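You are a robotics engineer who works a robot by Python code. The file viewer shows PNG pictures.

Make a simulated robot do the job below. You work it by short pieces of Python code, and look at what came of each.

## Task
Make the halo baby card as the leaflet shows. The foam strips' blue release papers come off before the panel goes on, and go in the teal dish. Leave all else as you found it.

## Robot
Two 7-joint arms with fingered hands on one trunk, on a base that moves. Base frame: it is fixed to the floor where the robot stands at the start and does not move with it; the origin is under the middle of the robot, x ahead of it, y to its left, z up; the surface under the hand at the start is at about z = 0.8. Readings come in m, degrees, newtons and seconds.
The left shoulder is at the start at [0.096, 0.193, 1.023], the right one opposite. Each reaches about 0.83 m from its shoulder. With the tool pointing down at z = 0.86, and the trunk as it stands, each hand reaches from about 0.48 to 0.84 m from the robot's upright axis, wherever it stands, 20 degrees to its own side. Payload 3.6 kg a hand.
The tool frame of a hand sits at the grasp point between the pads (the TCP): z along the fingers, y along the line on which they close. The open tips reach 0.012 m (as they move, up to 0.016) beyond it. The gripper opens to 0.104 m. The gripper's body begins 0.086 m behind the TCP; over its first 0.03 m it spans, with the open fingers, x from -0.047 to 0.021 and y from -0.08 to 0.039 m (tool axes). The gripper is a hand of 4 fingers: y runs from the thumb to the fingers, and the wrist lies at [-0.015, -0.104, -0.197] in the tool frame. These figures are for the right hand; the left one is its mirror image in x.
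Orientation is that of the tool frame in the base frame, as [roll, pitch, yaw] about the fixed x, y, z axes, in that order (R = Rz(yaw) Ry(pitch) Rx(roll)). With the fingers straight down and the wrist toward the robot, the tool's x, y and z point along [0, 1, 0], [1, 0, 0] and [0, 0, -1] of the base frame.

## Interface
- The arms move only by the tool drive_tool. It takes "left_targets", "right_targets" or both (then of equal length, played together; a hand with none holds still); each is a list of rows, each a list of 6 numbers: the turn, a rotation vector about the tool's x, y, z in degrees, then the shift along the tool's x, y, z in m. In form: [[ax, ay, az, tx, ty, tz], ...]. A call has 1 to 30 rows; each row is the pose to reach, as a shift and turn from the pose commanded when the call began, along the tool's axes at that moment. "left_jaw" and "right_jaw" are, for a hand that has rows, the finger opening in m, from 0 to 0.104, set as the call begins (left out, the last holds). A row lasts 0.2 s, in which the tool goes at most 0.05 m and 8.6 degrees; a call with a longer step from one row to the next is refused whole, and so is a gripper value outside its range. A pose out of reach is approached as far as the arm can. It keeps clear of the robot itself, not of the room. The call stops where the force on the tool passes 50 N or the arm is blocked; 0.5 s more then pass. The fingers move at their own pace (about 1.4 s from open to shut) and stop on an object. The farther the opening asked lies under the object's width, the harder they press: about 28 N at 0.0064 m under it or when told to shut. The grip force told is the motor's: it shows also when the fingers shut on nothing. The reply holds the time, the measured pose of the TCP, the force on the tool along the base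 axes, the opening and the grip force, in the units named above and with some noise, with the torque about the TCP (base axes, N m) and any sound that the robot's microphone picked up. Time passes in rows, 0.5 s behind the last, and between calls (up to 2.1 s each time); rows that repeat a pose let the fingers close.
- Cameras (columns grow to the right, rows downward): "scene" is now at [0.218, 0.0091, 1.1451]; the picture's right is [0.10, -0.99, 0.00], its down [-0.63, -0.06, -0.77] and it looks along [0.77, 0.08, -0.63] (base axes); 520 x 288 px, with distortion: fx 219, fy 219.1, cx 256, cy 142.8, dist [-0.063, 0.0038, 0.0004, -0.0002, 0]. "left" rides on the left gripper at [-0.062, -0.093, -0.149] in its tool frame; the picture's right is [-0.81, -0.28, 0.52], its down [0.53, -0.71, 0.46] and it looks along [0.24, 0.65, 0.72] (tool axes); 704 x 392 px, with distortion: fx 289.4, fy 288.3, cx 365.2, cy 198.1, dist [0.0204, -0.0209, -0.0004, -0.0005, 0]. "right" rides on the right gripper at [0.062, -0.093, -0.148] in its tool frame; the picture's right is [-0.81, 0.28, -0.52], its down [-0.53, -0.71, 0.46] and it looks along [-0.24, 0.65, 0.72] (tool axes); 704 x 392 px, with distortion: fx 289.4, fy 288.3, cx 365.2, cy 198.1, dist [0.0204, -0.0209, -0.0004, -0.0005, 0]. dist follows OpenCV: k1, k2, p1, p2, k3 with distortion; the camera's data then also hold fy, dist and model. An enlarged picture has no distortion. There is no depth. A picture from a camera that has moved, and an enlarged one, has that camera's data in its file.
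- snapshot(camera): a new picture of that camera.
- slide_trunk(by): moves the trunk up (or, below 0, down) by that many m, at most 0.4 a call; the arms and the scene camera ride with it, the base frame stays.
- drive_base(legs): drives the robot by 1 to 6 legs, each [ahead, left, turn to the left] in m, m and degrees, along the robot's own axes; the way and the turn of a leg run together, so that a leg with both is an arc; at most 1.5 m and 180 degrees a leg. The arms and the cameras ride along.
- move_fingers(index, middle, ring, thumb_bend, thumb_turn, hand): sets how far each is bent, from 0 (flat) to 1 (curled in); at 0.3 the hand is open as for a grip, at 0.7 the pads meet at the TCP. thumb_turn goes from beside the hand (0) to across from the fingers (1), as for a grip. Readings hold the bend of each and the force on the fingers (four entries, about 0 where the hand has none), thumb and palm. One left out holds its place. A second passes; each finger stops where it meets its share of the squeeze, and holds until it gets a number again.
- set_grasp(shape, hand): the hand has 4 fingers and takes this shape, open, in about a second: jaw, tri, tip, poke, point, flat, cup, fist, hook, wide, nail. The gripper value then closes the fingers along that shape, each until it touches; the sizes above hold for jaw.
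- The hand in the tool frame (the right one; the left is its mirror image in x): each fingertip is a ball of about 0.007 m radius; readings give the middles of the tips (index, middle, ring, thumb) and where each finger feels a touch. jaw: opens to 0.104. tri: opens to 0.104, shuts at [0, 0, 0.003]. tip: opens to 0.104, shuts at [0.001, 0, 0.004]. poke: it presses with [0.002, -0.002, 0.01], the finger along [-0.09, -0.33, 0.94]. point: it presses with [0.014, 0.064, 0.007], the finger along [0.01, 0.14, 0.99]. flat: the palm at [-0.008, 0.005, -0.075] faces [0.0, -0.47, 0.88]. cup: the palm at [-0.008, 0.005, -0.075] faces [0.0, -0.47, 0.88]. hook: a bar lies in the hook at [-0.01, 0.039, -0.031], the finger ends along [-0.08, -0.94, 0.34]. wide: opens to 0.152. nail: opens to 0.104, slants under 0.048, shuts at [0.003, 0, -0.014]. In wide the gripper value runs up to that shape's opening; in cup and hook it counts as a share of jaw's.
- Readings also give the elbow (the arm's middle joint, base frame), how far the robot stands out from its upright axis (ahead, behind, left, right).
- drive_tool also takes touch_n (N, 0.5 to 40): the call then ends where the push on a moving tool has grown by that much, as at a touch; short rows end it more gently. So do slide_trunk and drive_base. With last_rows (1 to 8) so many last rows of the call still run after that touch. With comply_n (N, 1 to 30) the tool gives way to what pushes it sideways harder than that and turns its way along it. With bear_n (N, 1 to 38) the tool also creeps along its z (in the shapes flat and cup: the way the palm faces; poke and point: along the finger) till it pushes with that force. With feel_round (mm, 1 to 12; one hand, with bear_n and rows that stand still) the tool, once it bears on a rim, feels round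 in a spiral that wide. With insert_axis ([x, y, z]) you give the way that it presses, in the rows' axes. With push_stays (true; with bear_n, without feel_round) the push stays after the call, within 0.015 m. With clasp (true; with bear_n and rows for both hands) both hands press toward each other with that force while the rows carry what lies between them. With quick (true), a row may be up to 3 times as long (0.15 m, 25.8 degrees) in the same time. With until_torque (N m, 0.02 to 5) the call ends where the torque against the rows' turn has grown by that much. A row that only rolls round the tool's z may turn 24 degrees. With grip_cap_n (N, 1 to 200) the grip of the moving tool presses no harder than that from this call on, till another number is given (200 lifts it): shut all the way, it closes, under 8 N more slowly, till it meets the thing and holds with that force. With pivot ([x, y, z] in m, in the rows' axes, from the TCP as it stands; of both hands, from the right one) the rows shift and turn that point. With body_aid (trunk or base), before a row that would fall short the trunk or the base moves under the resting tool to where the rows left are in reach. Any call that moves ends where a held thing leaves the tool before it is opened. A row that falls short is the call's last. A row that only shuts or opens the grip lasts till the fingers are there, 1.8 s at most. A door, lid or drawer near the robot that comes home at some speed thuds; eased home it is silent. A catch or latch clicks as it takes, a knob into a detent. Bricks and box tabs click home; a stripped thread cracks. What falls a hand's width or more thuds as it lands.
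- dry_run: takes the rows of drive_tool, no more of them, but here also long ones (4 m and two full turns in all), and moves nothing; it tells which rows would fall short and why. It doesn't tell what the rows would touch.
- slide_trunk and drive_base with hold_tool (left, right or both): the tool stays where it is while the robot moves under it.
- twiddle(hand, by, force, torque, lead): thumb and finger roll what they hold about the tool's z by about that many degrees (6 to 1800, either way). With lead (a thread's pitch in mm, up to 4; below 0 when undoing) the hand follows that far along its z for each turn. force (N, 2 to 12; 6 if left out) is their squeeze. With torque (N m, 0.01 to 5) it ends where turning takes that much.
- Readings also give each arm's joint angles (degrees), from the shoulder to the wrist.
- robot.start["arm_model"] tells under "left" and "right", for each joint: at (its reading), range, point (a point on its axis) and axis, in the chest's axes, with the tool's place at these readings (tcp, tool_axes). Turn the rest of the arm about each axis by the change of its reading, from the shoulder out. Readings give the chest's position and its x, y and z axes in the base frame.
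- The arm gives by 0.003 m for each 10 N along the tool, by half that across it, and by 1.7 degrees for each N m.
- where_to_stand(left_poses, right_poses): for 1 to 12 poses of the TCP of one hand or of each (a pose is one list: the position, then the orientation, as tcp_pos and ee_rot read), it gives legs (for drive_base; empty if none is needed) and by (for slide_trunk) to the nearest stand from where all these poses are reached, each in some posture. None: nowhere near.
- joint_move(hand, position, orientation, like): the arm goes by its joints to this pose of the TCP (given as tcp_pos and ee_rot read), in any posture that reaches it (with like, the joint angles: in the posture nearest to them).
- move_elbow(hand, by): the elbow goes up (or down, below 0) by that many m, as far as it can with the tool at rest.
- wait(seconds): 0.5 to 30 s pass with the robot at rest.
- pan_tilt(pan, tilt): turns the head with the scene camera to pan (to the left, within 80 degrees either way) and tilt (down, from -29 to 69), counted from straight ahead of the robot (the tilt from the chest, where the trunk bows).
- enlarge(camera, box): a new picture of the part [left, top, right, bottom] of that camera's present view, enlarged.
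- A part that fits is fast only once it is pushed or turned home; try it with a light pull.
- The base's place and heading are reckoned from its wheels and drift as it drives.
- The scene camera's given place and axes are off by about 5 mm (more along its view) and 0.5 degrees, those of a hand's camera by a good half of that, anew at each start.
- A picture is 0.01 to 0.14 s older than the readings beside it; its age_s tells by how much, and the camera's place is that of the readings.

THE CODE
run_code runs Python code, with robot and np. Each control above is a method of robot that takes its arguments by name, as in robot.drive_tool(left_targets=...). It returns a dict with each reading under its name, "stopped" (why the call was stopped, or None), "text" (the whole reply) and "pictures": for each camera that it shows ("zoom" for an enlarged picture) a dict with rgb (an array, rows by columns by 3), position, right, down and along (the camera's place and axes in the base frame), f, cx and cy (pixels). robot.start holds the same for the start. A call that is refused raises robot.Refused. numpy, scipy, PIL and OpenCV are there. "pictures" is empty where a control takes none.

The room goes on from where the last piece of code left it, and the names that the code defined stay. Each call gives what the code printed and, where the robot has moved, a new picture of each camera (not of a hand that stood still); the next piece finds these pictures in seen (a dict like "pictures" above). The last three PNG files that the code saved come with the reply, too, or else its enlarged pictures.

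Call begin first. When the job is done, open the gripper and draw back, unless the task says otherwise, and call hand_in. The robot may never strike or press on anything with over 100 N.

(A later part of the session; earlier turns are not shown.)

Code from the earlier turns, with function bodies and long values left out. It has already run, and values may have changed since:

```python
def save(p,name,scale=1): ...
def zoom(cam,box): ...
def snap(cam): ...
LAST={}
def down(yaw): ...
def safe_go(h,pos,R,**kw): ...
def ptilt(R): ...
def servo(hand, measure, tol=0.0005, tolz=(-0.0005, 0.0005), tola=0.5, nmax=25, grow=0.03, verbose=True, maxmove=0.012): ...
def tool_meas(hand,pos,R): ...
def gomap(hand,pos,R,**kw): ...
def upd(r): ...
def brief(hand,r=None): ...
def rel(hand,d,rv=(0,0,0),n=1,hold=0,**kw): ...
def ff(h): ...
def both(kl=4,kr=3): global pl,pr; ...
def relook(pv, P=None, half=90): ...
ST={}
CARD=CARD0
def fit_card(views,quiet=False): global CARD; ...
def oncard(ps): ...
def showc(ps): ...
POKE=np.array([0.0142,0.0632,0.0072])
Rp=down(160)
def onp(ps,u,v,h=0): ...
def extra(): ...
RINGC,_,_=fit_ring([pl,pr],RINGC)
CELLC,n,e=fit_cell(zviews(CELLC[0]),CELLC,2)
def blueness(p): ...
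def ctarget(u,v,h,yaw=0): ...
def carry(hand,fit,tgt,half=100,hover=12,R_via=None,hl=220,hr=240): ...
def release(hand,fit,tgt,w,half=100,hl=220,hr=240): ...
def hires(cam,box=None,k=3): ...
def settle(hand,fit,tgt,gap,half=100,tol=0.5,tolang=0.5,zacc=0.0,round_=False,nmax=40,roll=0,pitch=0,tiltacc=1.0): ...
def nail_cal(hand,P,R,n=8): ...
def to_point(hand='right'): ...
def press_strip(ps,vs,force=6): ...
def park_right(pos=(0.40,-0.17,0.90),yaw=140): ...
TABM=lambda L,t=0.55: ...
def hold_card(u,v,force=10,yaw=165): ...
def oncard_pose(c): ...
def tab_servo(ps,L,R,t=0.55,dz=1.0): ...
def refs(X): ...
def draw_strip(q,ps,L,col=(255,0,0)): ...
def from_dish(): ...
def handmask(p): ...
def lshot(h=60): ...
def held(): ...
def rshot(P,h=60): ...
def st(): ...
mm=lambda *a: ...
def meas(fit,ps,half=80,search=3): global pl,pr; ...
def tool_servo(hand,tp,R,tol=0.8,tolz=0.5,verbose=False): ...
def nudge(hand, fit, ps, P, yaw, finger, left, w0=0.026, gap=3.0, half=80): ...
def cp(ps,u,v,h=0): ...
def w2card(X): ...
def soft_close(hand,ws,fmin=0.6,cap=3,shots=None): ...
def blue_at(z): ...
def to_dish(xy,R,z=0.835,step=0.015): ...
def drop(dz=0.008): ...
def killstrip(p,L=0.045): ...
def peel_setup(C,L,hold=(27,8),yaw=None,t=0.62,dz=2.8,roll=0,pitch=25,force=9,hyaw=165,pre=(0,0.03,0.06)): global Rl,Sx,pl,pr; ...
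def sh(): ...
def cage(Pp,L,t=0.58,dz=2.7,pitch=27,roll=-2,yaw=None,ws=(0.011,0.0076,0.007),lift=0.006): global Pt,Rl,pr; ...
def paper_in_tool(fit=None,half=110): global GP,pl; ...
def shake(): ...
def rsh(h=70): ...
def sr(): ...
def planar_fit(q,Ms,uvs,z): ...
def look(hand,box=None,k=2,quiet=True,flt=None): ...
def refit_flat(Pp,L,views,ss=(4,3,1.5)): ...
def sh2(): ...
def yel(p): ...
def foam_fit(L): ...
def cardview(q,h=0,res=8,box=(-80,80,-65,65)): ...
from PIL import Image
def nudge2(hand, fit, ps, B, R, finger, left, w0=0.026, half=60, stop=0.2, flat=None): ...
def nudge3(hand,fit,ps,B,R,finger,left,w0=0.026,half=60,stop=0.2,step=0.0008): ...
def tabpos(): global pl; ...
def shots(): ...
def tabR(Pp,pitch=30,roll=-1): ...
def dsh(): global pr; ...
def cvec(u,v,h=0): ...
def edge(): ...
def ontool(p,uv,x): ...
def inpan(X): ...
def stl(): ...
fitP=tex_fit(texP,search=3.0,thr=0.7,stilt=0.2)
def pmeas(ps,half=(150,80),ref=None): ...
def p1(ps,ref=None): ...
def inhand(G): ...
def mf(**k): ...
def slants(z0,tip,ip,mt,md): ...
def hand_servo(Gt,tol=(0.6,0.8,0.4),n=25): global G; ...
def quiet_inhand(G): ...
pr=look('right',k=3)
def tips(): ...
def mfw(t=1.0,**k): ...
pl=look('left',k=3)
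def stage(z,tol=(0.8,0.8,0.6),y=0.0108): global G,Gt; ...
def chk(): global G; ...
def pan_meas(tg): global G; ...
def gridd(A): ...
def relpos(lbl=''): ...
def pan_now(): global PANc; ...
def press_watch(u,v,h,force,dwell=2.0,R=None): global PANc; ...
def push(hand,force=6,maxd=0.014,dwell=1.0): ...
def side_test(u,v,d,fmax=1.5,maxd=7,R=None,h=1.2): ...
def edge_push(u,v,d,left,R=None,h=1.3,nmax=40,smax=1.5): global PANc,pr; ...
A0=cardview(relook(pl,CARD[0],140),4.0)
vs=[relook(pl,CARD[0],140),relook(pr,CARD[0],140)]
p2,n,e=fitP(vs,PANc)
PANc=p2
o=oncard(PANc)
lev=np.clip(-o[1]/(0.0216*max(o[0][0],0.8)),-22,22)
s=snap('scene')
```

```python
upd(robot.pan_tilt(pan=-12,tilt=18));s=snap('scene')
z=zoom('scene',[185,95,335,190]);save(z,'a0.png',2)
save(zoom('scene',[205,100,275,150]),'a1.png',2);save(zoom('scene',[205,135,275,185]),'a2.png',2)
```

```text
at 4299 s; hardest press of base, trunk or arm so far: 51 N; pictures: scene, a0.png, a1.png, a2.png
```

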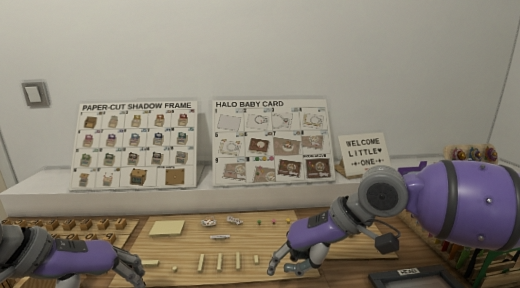

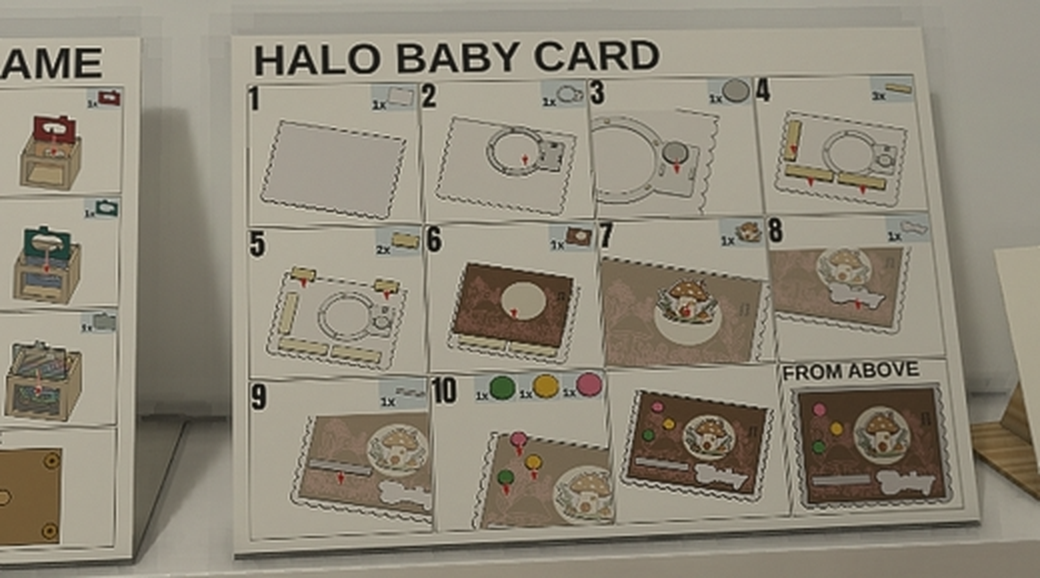

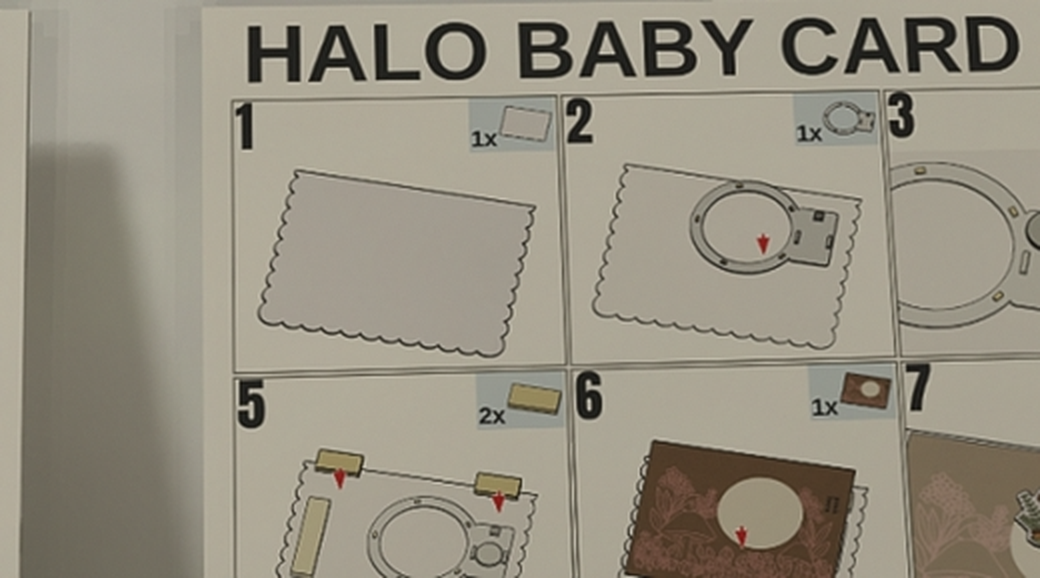

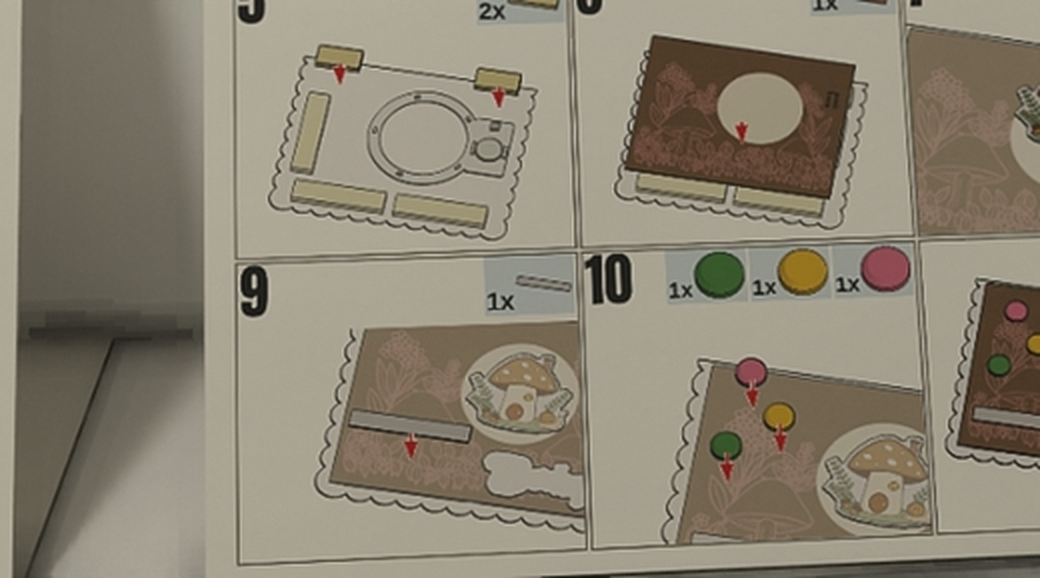

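```python
def fmean(hand='right',t=0.6):
    upd(robot.wait(seconds=t));return np.array(LAST[hand+'_mean force'])
def firm(hand,force,dwell=2.0,maxd=0.013,verbose=True,cb=None):
    rel(hand,[0,0,-maxd],n=int(maxd/0.001),touch_n=3);x=extra();f=fmean(hand)
    for k in range(25):
        if verbose: print('   down',k,f,ff(hand)[0],x)
        if f[2]>0.92*force or (f[2]<0.4 and k>2): break
        lat=np.clip(f[:2]*0.00012,-0.0005,0.0005)
        rel(hand,[lat[0],lat[1],-min(0.0025,max(0.0006,(force-f[2])/1800))],n=2);x=extra()
        if LAST['stopped']: brief(hand);break
        f=fmean(hand);x+=extra()
    f=fmean(hand,dwell);print('  pressed',f,ff(hand)[0],extra());fm=f
    if cb: cb()
    for k in range(25):
        if f[2]<1.0: break
        lat=np.clip(f[:2]*0.00012,-0.0005,0.0005)
        rel(hand,[lat[0],lat[1],0.003],n=2);f=fmean(hand,0.5)
        if verbose: print('   up',k,f,extra())
    rel(hand,[0,0,0.015],n=4);return fm
def press_watch(u,v,h,force,dwell=2.0,R=None,verbose=True):
    global PANc
    R=Rp if R is None else R
    tp=onp(CARD,u,v,h)+[0,0,0.005]-R@POKE
    gomap('right',tp+[0,0,0.015],R);gomap('right',tp,R)
    servo('right',tool_meas('right',tp,R),tol=0.0015,tolz=(-0.003,0.003),tola=1,verbose=False)
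    def cb():
        global PANc
        PANc=relpos('during');print(ptilt(PANc[1]));save(ST['vs'][0],'a0.png')
    firm('right',force,dwell,verbose=verbose,cb=cb)
    PANc=relpos('after');print(ptilt(PANc[1]))
press_watch(0,0,4.8,22)
```

```text
servo ok after 0 [-1.17 -0.3  -0.73] [ 0.21 -0.07  0.2 ]
   down 0 [ 0.06 -0.07  1.42] 1.4 []
   down 1 [ 0.36 -0.86  4.74] 4.6 []
   down 2 [-0.46 -0.51  7.93] 7.7 []
   down 3 [-0.49 -2.73 11.19] 11.3 []
   down 4 [-0.87 -3.76 13.61] 13.3 []
   down 5 [-1.93 -4.43 17.83] 18.0 []
   down 6 [-0.14 -3.08 19.01] 19.3 []
   down 7 [ 0.4  -1.83 21.57] 21.8 []
  pressed [ 0.06 -1.32 22.73] 22.7 []
during card [-0.57 -0.27 -0.55] panel on card [-0.52  0.37  4.37] 0.04 54 22.7
[-0.0342  0.0032]
   up 0 [-0.02  0.97 20.17] []
   up 1 [ 1.1   1.14 15.99] []
   up 2 [ 1.58  1.8  10.87] []
   up 3 [1.04 2.2  7.88] []
   up 4 [-0.28  1.4   3.71] []
   up 5 [0.42 0.23 0.4 ] []
after card [ 0.32 -0.6   0.04] panel on card [-0.27  0.35  4.65] 0.1 56 0.0
[ 0.0043 -0.0414]
at 4368 s; hardest press of base, trunk or arm so far: 51 N; pictures: scene, right, a0.png
```

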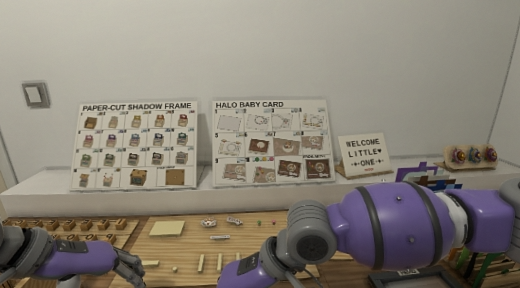

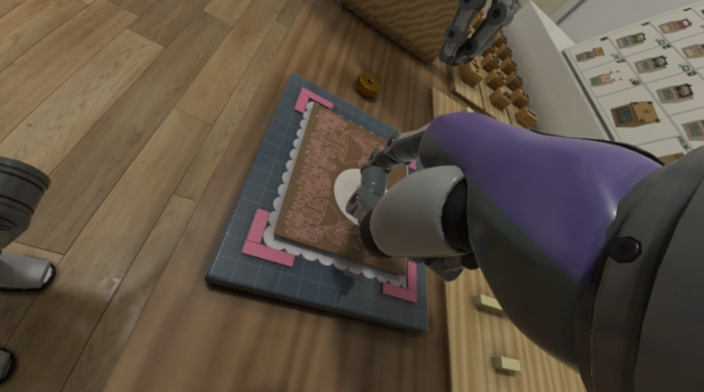

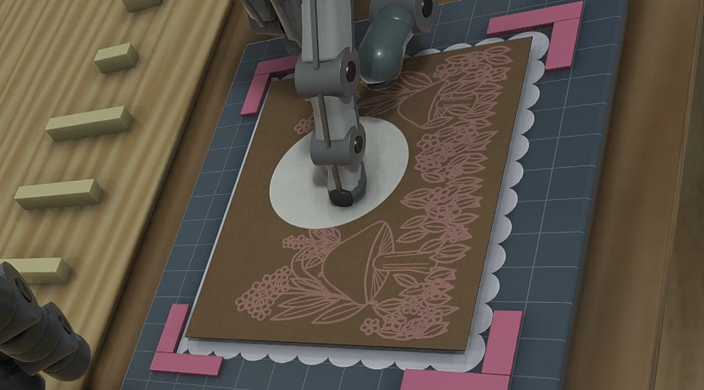

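```python
edge_push(-72.5,-1,(1,0),lambda o:0.75-o[0],smax=0.7)
```

```text
servo ok after 1 [ 0.21 -0.67 -0.15] [ 0.01  0.16 -0.44]
start card [ 0.38 -0.66 -0.05] panel on card [-0.26  0.39  4.64] 0.23 36 0.2
0 [-71.9  -1.1   0.4] [-0.17  0.42  0.23] 0.92 0.2
1 [-70.8  -1.1   1.5] [-0.01  0.45  0.2 ] 0.76 0.0
2 [-70.8  -0.2   0.5] [0.28 0.48 0.11] 0.47 0.2
3 [-69.8  -0.2   1.5] [0.94 0.47 0.12] -0.19 0.0
after card [ 0.2  -0.73  0.09] panel on card [1.1  0.5  4.51] 0.06 41 0.0
at 4460 s; hardest press of base, trunk or arm so far: 51 N; pictures: scene, right, 14205_zoom.png, 14206_zoom.png, 14207_zoom.png
```

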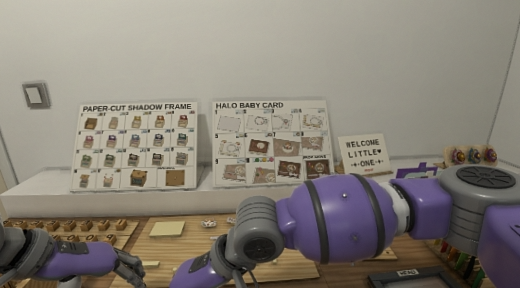

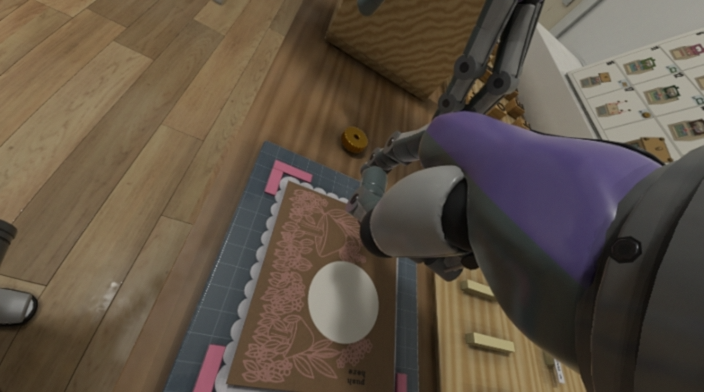

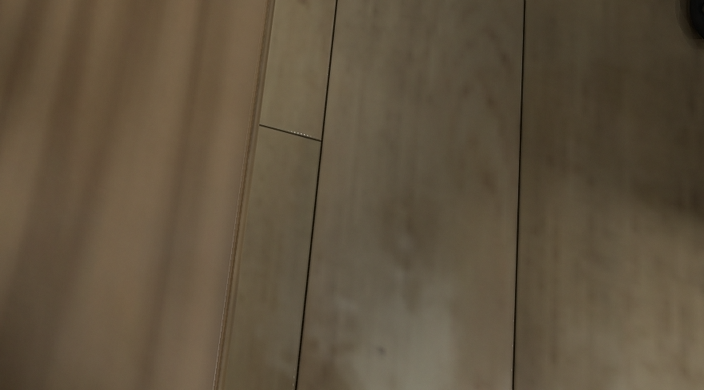

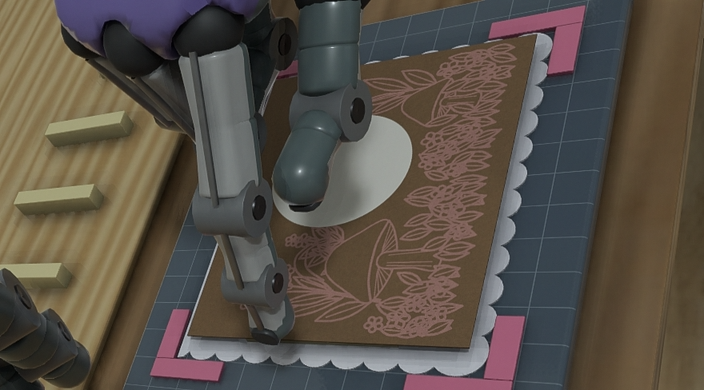

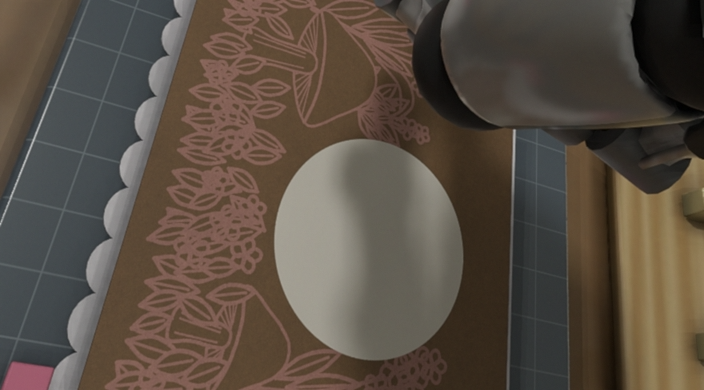

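```python
import linecache,re
keys=sorted([k for k in linecache.cache if re.fullmatch(r'code\d+',k)],key=lambda k:int(k[4:]))
print(len(keys),keys[:3],keys[-3:])
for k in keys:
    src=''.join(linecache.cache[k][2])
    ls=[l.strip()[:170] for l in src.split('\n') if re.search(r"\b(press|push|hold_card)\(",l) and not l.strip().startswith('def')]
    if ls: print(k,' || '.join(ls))
```

```text
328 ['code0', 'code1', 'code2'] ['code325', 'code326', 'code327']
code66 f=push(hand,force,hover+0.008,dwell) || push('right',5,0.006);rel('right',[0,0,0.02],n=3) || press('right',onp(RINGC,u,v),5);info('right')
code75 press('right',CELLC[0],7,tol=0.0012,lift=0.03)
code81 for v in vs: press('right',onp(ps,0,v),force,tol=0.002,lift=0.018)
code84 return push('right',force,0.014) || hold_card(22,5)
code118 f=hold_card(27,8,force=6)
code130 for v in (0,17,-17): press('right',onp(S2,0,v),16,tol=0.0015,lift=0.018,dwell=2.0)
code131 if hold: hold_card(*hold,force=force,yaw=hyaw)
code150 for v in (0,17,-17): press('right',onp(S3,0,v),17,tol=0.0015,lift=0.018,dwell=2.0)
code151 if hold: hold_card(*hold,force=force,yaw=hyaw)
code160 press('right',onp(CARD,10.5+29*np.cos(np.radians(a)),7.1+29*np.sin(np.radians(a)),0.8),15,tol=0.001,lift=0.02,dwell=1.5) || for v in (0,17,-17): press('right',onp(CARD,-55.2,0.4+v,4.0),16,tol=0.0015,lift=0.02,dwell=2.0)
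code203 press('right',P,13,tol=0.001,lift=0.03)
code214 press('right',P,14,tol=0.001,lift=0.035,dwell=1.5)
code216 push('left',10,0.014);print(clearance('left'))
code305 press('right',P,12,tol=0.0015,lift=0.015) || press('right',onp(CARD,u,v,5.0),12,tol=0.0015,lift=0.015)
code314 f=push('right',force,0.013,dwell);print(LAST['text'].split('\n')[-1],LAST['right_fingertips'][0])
at 4460 s; hardest press of base, trunk or arm so far: 51 N; pictures: none, as the robot has not moved
```

```python
edge_push(73,0.5,(-1,0),lambda o:o[0]-0.1,smax=0.7)
def firm(hand,force,dwell=2.0,maxd=0.013,verbose=True,cb=None,ffw=(0.0,0.12)):
    rel(hand,[0,0,-maxd],n=int(maxd/0.001),touch_n=3);x=extra();f=fmean(hand)
    for k in range(40):
        if verbose: print('   down',k,f,ff(hand)[0],x)
        if f[2]>0.94*force or (f[2]<0.4 and k>2): break
        dz=-min(0.0022,max(0.0006,(force-f[2])/1800));lat=np.clip(f[:2]*0.0002,-0.0007,0.0007)+np.array(ffw)*dz
        rel(hand,[lat[0],lat[1],dz],n=2);x=extra()
        if LAST['stopped']: brief(hand);break
        f=fmean(hand);x+=extra()
    f=fmean(hand,dwell);print('  pressed',f,ff(hand)[0],extra());fm=f
    if cb: cb()
    for k in range(40):
        if f[2]<0.8: break
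        dz=0.0025 if f[2]>6 else 0.002;lat=np.clip(f[:2]*0.0002,-0.0007,0.0007)+np.array(ffw)*dz
        rel(hand,[lat[0],lat[1],dz],n=2);f=fmean(hand,0.5)
        if verbose: print('   up',k,f,extra())
    rel(hand,[0,0,0.015],n=4);return fm
press_watch(0,0,4.8,36,dwell=3)
```

```text
right t=4464.0 pos=[0.365, -0.1136, 0.8281] rot=[180.0, 0.1, 160.1] F=[-0.4, -0.7, 0.1] w=0.0 gf=0.1 ff=[0.0, 0.0, 0.0, 0.1, 0.0, 0.0]
   err [ 0.0029  0.0012 -0.0006]
servo ok after 4 [ 0.3  -0.08 -0.14] [ 0.06 -0.12  0.12]
start card [ 0.42 -0.64 -0.15] panel on card [0.9  0.44 4.82] 0.12 66 0.1
0 [73.5  0.3  1.3] [0.96 0.47 0.09] 0.86 0.1
1 [73.7 -0.7  1.7] [0.94 0.47 0.1 ] 0.84 0.0
2 [72.9  0.5  0.6] [0.98 0.45 0.1 ] 0.88 0.3
3 [72.7  0.5  1.6] [0.95 0.48 0.1 ] 0.85 0.0
4 [72.8  0.5  1.6] [0.96 0.45 0.1 ] 0.86 0.0
5 [72.8  0.5  1.6] [0.97 0.46 0.1 ] 0.87 0.0
6 [71.7  0.6  1.5] [0.99 0.47 0.1 ] 0.89 0.0
7 [71.7  0.6  1.5] [0.95 0.47 0.1 ] 0.85 0.0
8 [71.7  0.6  1.6] [0.95 0.46 0.1 ] 0.85 0.1
9 [70.6  0.7  1.4] [0.99 0.46 0.1 ] 0.89 0.1
10 [70.8  0.7  0.8] [0.96 0.44 0.11] 0.86 0.5
11 [69.9  0.6  1.5] [0.57 0.52 0.12] 0.47 0.0
12 [69.7  0.6  0.4] [0.55 0.5  0.11] 0.45 0.4
13 [69.7  0.6  0.5] [0.45 0.51 0.1 ] 0.35 0.4
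after card [ 0.18 -0.42 -0.2 ] panel on card [0.35 0.39 4.86] 0.03 67 0.0
right t=4627.1 pos=[0.373, -0.0395, 0.842] rot=[-179.7, -0.3, 159.9] F=[-0.8, -0.2, 0.8] w=0.0001 gf=0.0 ff=[0.0, 0.0, 0.1, 0.0, 0.0, 0.0]
   err [ 0.0017  0.0028 -0.001 ]
servo ok after 1 [ 0.07 -0.89 -0.93] [-0.04  0.22 -0.12]
   down 0 [-0.12  0.2   1.72] 1.7 []
   down 1 [0.17 0.37 2.73] 3.0 []
   down 2 [ 0.49 -0.33  6.26] 6.1 []
   down 3 [-0.8  -1.09  9.1 ] 9.4 []
   down 4 [ 0.05 -0.49 11.85] 11.7 []
   down 5 [-0.19  0.65 14.59] 14.1 []
   down 6 [ 0.03 -1.01 19.65] 19.4 []
   down 7 [-0.83 -1.56 20.45] 20.3 []
   down 8 [-0.48 -2.06 22.67] 23.5 []
   down 9 [-0.38 -0.79 24.7 ] 25.0 []
   down 10 [ 0.26  0.03 26.94] 27.2 []
   down 11 [-0.58  0.44 30.77] 30.8 []
   down 12 [-0.29 -0.4  34.09] 34.2 []
  pressed [-0.98 -0.58 33.74] 33.7 []
during card [-0.62  0.35 -0.61] panel on card [0.39 0.72 4.4 ] -0.12 54 33.7
[ 0.0324 -0.1896]
   up 0 [ 0.25  0.95 32.21] []
   up 1 [ 0.04  1.14 29.07] []
   up 2 [ 0.63  1.53 27.15] []
   up 3 [ 0.24  1.01 24.52] []
   up 4 [-0.06  1.63 19.93] []
   up 5 [ 0.9   1.77 17.43] []
   up 6 [ 1.12  1.88 14.22] []
   up 7 [-0.36 -0.16 12.29] []
   up 8 [ 0.17 -0.97  8.87] []
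   up 9 [ 0.09 -0.01  4.71] []
   up 10 [0.09 0.53 2.48] []
   up 11 [-0.06  0.35  0.26] []
after card [-0.4  -0.63 -0.06] panel on card [0.37 0.6  4.8 ] -0.0 56 0.1
[0.032  0.0104]
at 4715 s; hardest press of base, trunk or arm so far: 51 N; pictures: scene, right, a0.png
```

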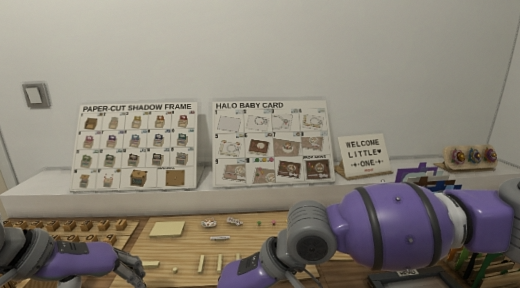

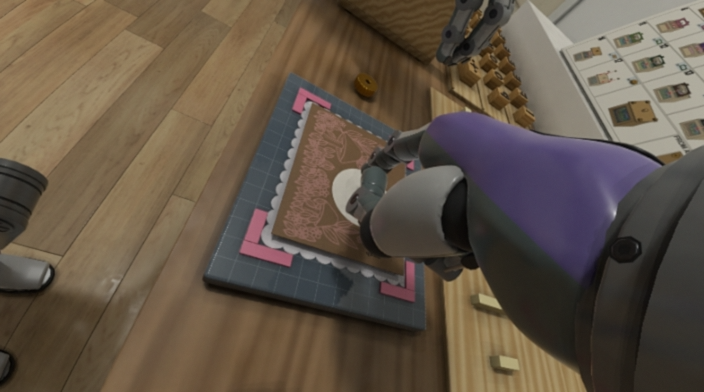

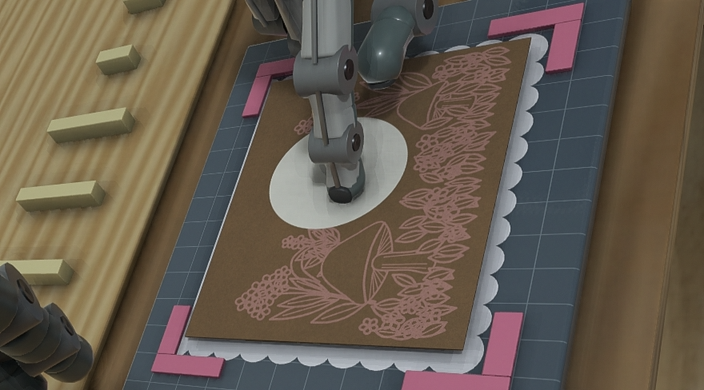

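```python
edge_push(0.5,58.5,(0,-1),lambda o:o[1]+0.55,smax=0.6,h=1.5)
```

```text
servo ok after 3 [-0.39 -0.08 -0.39] [-0.09 -0.08 -0.08]
start card [-0.18 -0.48 -0.32] panel on card [0.11 0.4  5.03] 0.05 66 0.0
0 [ 0.4 58.7  1. ] [0.16 0.39 0.04] 0.94 0.0
1 [ 0.3 57.7  1. ] [0.17 0.42 0.04] 0.97 0.0
2 [ 0.2 57.7  2. ] [0.17 0.41 0.04] 0.96 0.0
3 [ 0.3 57.8  0.9] [0.2  0.41 0.03] 0.96 0.0
4 [ 1.3 57.7  2. ] [0.18 0.43 0.04] 0.98 0.0
5 [ 0.2 56.8  1. ] [0.19 0.4  0.04] 0.95 0.0
6 [ 0.3 56.7  2. ] [0.2  0.42 0.04] 0.97 0.1
7 [ 0.2 56.7  2. ] [0.19 0.4  0.04] 0.95 0.0
8 [ 0.3 56.7  2.1] [0.21 0.42 0.04] 0.97 0.0
9 [ 0.9 55.7  1.2] [ 0.18 -0.37 -0.05] 0.18 0.0
after card [-0.19 -0.38 -0.49] panel on card [ 0.24 -0.49  5.15] -0.1 66 0.1
at 4857 s; hardest press of base, trunk or arm so far: 51 N; pictures: scene, right, 14772_zoom.png, 14773_zoom.png, 14774_zoom.png
```

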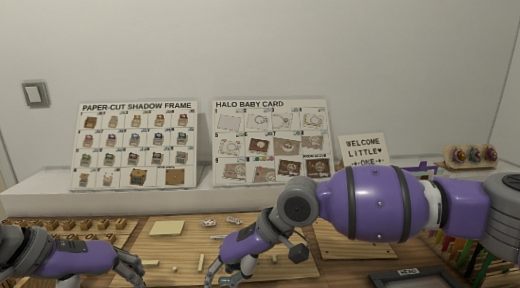

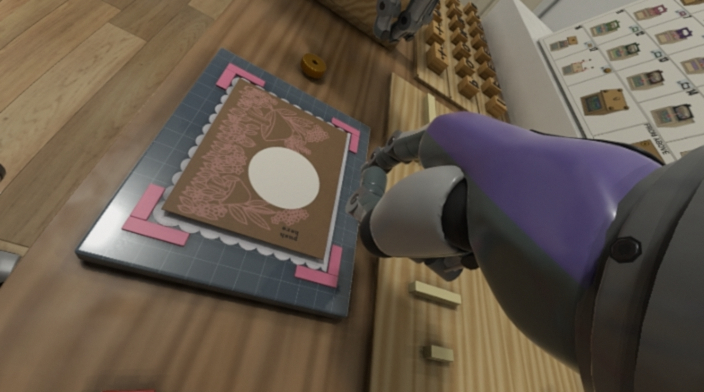

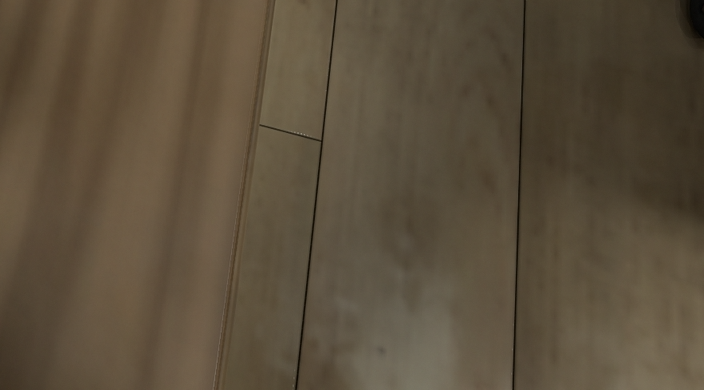

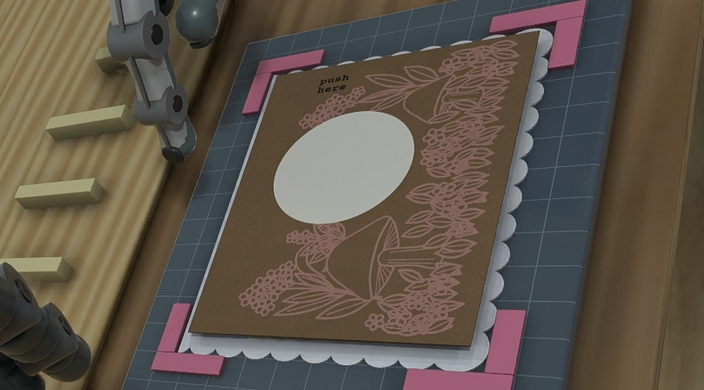

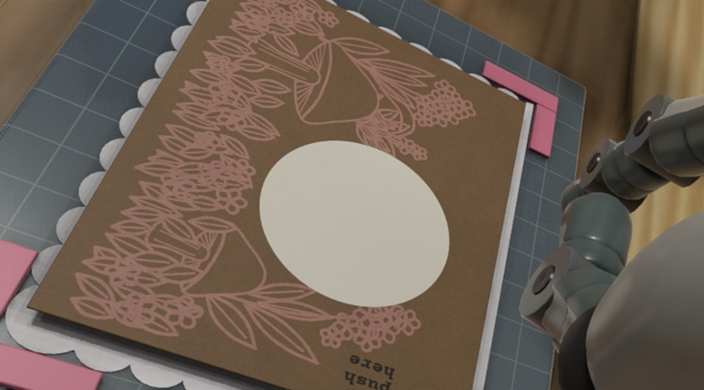

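```python
def press_at(u,v,h,force,dwell=2.0,watch=True):
    # (u,v): where the fingertip is to touch
    global PANc
    R=Rp;tp=onp(CARD,u,v,h)+[0,0,0.005]-R@(POKE+[0.0005,0.002,0])
    gomap('right',tp+[0,0,0.015],R);gomap('right',tp,R)
    servo('right',tool_meas('right',tp,R),tol=0.0012,tolz=(-0.003,0.003),tola=1,verbose=False)
    def cb():
        global PANc
        try: PANc=relpos('during');print('   tilt',ptilt(PANc[1]).round(2))
        except Exception as ex: print(ex)
    return firm('right',force,dwell,verbose=False,cb=cb if watch else None)
for u,v in [(31.2,-38.5),(-30.2,-38.5),(-52.5,0.4),(-44,38.5),(46,38.5)]:
    press_at(u,v,4.8,20,dwell=3);PANc=relpos('after')
```

```text
right t=4860.7 pos=[0.3313, -0.0719, 0.8461] rot=[179.9, 0.2, 159.9] F=[0.8, -0.4, -0.6] w=0.0962 gf=0.0 ff=[0.0, 0.0, 0.1, 0.1, 0.1, 0.1]
   err [ 0.0023 -0.0019  0.0033]
right t=4861.5 pos=[0.3315, -0.0692, 0.824] rot=[-179.9, -0.4, 160.1] F=[0.4, -0.2, -0.4] w=0.0962 gf=0.0 ff=[0.0, 0.0, 0.0, 0.0, 0.0, 0.0]
   err [ 0.0025  0.0008 -0.0038]
servo ok after 0 [ 0.7   0.79 -2.24] [0.05 0.4  0.04]
  pressed [ 0.06 -1.58 20.41] 20.7 []
during card [-0.77 -0.77 -0.5 ] panel on card [ 0.45 -0.35  4.95] 0.1 39 20.7
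   tilt [-0.2   0.12]
after card [-0.64 -0.76 -0.59] panel on card [ 0.39 -0.39  5.22] 0.07 43 0.0
servo ok after 1 [ 1.07  0.36 -0.43] [-0.2   0.1  -0.02]
  pressed [-0.73 -0.22 19.09] 19.3 []
during card [-0.54 -0.54 -0.67] panel on card [ 0.25 -0.33  5.2 ] 0.04 21 19.3
   tilt [0.45 0.1 ]
after card [-0.73 -0.43 -0.23] panel on card [ 0.34 -0.87  4.98] -0.32 28 0.0
servo ok after 1 [ 1.   -0.4   0.79] [ 0.38 -0.02 -0.01]
  pressed [-0.67 -0.54 19.65] 19.4 []
during card [-0.28 -0.1  -0.55] panel on card [-0.25 -1.    5.23] -0.14 40 19.4
   tilt [0.31 0.05]
after card [-0.12 -0.31 -0.49] panel on card [-0.22 -1.11  5.13] -0.18 45 0.1
servo ok after 1 [-0.06 -0.52 -0.33] [-0.31  0.    0.26]
  pressed [ 0.4   0.87 20.99] 21.0 []
during card [ 0.2  -0.23 -0.47] panel on card [-0.06 -0.99  5.23] -0.1 56 21.0
   tilt [ 0.09 -0.43]
after card [ 0.42 -0.34 -0.5 ] panel on card [-0.12 -1.02  5.18] -0.1 60 0.1
right t=5155.7 pos=[0.4008, -0.0951, 0.8404] rot=[179.8, 0.0, 159.8] F=[0.0, 0.2, -0.8] w=0.0959 gf=0.0 ff=[0.0, 0.1, 0.0, 0.0, 0.1, 0.0]
   err [-0.0025  0.0001 -0.0026]
servo ok after 0 [-0.26 -0.49  0.89] [0.11 0.03 0.23]
  pressed [ 0.02  0.51 18.84] 18.3 []
during card [-0.44  0.17 -0.42] panel on card [-0.35 -0.89  5.25] -0.21 70 18.3
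   tilt [-0.13 -0.19]
after card [-0.4   0.13 -0.45] panel on card [-0.22 -0.96  5.12] -0.1 70 0.0
at 5225 s; hardest press of base, trunk or arm so far: 51 N; pictures: scene, right, 15206_zoom.png, 15207_zoom.png, 15208_zoom.png
```

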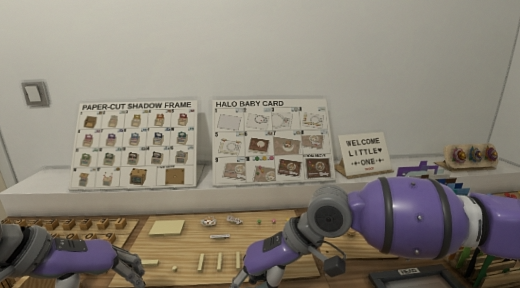

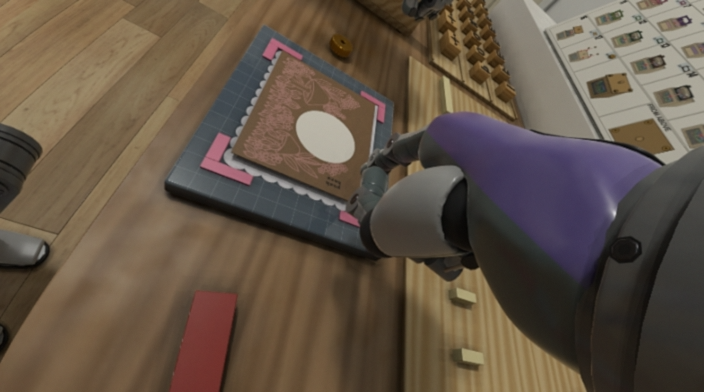

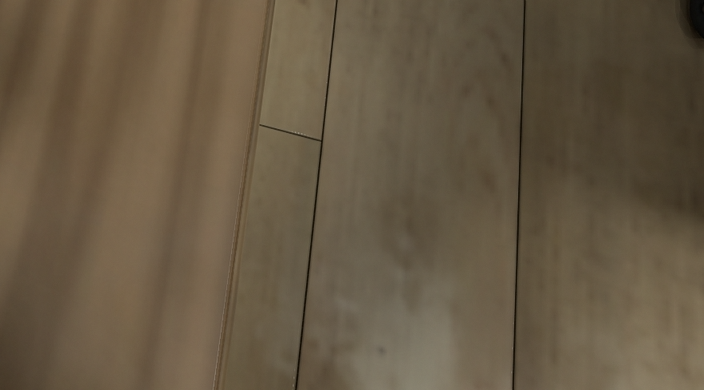

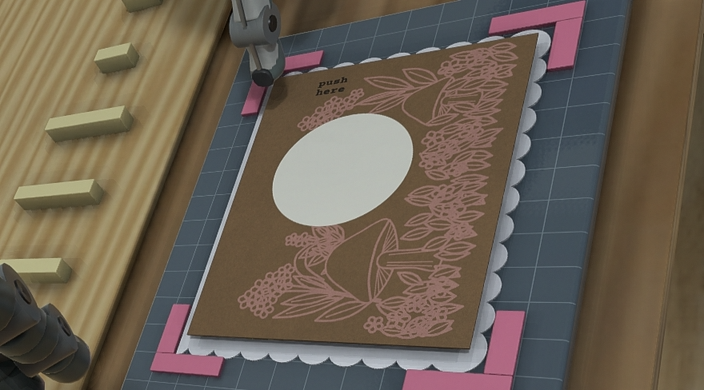

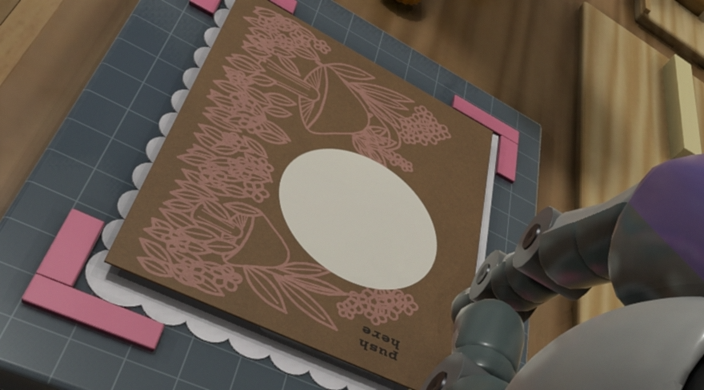

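```python
edge_push(0,-60.5,(0,1),lambda o:0.35-o[1],smax=0.6,h=1.5)
```

```text
right t=5228.2 pos=[0.3139, -0.0312, 0.8493] rot=[-179.9, -0.1, 160.1] F=[-0.9, -0.6, 1.0] w=0.0 gf=0.0 ff=[0.0, 0.1, 0.0, 0.0, 0.0, 0.1]
   err [ 0.002   0.0029 -0.0001]
servo ok after 2 [0.6  0.69 0.08] [-0.12 -0.09  0.02]
start card [-0.49  0.   -0.29] panel on card [ 0.33 -0.57  4.37] -0.04 31 0.4
0 [  0.7 -59.6   1.1] [ 0.35 -0.56 -0.04] 0.91 0.4
1 [  0.7 -59.6   1.1] [ 0.36 -0.58 -0.05] 0.93 0.1
2 [  0.7 -58.7   0.9] [ 0.29 -0.6  -0.04] 0.95 0.1
3 [  0.7 -58.7   0.9] [ 0.29 -0.6  -0.04] 0.95 0.0
4 [ -0.6 -58.4   1.6] [ 0.32 -0.58 -0.03] 0.93 0.0
5 [ -0.6 -58.4   1.6] [ 0.32 -0.57 -0.04] 0.92 0.0
6 [ -0.6 -58.3   1.6] [ 0.34 -0.55 -0.03] 0.9 0.0
localize: only 2 matches
7 [  0.5 -57.    0.7] [0.72 0.26 0.17] 0.09 0.0
after card [-0.58 -0.07 -0.39] panel on card [ 0.04 -0.28  5.1 ] 0.05 37 0.0
at 5351 s; hardest press of base, trunk or arm so far: 51 N; pictures: scene, right, 15392_zoom.png, 15393_zoom.png, 15394_zoom.png
```

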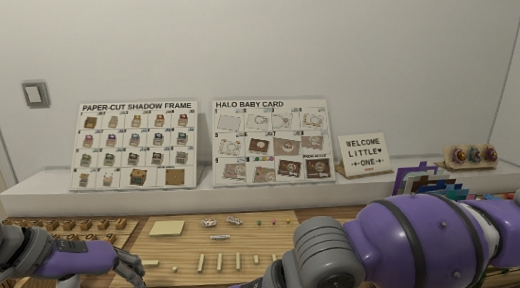

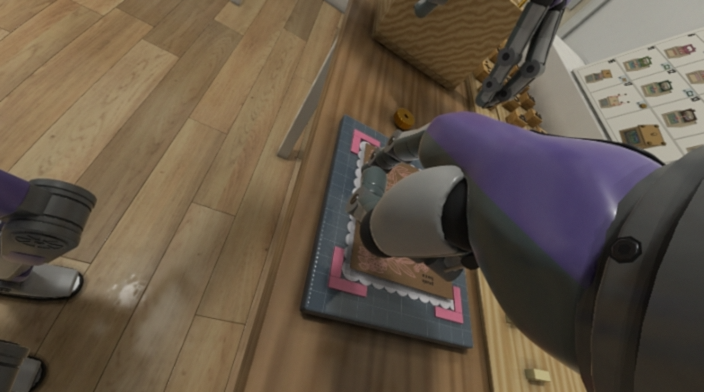

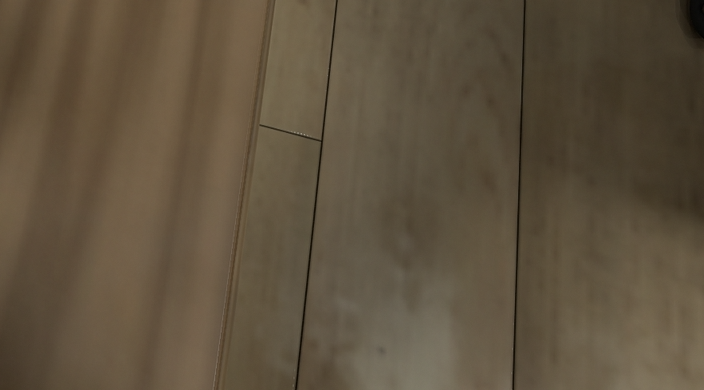

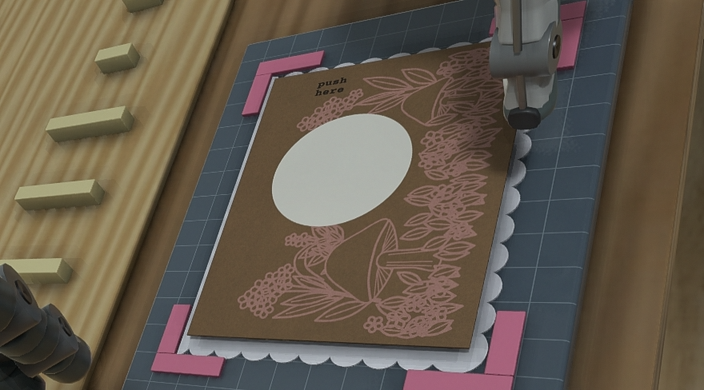

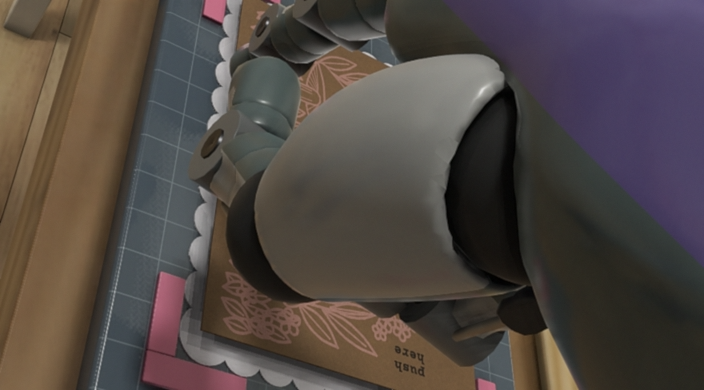

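```python
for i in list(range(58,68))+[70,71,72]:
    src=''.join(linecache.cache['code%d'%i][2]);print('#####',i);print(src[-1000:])
print(showc(RINGC),showc(CELLC))
```

```text
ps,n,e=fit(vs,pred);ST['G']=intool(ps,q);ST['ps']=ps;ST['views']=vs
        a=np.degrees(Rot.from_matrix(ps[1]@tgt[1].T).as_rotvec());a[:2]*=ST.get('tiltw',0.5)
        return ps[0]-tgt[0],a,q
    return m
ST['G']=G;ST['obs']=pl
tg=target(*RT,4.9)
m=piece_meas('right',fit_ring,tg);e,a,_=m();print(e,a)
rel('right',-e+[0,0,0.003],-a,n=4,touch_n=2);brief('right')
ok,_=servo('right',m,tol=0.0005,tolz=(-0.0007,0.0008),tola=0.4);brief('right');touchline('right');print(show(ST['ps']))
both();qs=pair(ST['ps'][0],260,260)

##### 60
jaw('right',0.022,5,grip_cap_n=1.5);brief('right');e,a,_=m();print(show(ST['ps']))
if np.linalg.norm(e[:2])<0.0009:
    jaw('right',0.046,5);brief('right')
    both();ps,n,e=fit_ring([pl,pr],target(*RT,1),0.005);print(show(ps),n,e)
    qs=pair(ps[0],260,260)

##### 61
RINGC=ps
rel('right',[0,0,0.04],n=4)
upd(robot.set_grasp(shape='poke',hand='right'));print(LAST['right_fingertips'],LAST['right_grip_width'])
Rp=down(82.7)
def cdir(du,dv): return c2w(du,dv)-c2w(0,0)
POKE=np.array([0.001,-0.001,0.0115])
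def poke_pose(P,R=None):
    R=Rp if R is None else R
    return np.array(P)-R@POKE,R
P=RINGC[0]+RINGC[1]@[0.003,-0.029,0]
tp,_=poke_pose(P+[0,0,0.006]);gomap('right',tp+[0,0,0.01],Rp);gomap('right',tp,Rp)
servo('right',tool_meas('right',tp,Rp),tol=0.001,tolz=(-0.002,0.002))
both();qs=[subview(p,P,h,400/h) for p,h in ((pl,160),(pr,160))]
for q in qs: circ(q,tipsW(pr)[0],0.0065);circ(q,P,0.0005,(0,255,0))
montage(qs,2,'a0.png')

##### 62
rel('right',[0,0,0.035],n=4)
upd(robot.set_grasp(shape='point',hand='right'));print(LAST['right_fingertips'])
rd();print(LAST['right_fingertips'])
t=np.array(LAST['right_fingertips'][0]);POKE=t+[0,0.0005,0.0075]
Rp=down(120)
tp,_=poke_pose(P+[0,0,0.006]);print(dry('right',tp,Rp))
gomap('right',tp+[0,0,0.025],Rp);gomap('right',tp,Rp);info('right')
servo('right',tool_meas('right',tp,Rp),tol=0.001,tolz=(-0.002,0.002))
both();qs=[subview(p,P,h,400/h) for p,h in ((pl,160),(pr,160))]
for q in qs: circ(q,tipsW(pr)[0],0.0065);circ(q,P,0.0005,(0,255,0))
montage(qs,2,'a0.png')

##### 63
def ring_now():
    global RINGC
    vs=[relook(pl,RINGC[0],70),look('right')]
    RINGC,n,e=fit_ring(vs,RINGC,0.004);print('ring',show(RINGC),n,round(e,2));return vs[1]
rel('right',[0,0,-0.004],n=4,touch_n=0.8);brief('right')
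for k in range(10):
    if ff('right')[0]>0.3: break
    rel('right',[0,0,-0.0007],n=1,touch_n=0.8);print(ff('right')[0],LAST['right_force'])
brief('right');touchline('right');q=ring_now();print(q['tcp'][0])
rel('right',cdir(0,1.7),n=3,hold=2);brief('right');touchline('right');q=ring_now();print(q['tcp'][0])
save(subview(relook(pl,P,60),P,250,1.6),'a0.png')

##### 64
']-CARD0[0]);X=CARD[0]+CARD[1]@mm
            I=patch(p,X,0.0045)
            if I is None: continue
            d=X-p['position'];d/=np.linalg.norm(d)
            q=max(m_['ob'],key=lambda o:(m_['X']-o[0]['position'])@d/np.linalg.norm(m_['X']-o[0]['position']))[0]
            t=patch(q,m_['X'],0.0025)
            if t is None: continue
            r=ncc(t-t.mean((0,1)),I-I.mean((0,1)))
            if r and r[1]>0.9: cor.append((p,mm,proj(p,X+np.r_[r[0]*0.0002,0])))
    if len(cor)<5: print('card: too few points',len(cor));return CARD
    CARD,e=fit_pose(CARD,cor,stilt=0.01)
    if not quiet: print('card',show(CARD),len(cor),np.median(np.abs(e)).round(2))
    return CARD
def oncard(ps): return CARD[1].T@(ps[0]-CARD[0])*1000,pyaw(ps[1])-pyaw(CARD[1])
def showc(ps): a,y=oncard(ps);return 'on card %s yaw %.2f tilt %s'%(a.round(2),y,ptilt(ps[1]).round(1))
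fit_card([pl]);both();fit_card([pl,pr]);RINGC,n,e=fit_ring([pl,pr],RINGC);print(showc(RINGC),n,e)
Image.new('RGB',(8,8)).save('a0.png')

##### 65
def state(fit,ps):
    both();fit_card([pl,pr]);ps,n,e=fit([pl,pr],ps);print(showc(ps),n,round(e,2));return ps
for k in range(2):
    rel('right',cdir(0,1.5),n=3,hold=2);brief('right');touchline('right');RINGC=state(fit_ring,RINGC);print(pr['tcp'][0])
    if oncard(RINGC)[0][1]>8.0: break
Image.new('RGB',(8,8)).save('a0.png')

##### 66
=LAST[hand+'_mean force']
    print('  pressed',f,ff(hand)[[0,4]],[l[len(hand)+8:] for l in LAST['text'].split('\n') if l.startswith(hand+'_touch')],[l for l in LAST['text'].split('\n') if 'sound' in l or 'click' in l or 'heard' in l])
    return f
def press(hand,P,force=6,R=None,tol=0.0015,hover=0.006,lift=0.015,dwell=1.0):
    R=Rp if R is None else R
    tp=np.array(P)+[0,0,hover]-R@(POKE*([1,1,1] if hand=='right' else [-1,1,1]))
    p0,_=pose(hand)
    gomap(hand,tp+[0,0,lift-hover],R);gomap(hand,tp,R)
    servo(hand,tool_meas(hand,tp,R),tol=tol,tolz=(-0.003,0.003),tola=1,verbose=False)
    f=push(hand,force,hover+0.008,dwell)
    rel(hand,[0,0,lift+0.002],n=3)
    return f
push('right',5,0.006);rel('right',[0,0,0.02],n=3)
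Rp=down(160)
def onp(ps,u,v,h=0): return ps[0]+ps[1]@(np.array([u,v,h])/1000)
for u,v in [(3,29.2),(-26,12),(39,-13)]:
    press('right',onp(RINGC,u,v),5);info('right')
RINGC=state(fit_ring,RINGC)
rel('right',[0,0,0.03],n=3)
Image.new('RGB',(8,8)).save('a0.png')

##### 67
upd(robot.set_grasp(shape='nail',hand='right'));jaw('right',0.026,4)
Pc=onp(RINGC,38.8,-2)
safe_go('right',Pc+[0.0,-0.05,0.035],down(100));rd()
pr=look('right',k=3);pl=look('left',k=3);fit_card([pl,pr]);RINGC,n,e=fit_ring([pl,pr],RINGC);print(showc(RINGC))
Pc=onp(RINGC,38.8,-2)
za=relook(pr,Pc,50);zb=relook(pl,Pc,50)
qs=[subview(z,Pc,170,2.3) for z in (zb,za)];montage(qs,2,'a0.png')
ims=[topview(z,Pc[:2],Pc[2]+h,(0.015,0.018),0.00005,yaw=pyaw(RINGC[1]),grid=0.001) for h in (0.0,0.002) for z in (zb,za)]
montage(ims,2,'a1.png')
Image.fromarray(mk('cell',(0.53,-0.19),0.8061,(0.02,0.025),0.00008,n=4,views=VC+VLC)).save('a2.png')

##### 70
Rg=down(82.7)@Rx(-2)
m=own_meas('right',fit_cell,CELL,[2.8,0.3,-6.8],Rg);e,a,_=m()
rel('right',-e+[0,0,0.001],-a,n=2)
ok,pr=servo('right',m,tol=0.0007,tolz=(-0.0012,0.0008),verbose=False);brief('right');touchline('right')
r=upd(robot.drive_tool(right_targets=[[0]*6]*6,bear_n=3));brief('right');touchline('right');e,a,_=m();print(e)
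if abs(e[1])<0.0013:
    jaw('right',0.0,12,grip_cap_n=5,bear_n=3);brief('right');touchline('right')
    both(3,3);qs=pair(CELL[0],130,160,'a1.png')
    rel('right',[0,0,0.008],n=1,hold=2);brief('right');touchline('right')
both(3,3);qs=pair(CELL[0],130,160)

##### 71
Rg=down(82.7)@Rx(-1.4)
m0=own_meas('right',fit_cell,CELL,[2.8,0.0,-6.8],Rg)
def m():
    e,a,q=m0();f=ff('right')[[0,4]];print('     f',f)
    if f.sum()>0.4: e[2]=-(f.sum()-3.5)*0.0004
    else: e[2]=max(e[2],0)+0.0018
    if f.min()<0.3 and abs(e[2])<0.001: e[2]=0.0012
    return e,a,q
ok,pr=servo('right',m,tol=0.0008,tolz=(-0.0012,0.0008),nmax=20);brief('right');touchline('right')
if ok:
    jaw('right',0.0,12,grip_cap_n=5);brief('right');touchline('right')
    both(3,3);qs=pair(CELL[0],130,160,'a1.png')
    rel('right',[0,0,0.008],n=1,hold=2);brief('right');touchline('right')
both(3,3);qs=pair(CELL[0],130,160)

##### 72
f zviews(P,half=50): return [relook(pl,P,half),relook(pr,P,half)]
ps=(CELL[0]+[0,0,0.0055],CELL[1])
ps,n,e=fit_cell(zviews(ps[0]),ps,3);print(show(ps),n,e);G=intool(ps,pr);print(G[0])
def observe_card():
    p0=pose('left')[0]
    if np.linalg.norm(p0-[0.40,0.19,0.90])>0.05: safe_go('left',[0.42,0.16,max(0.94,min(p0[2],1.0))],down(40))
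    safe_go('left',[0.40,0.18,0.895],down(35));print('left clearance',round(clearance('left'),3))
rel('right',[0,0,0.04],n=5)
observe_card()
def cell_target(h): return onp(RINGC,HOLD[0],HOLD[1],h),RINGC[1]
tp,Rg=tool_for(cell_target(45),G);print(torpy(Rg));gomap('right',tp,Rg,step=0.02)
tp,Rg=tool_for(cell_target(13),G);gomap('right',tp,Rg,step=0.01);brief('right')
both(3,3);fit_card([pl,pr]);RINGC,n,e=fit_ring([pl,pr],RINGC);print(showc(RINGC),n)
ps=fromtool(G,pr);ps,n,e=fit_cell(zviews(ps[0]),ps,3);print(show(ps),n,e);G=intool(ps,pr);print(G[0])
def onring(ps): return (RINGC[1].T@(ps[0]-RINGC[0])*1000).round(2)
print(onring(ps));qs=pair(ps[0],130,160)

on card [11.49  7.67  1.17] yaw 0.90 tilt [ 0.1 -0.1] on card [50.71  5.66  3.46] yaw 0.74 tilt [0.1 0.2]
at 5351 s; hardest press of base, trunk or arm so far: 51 N; pictures: none, as the robot has not moved
```

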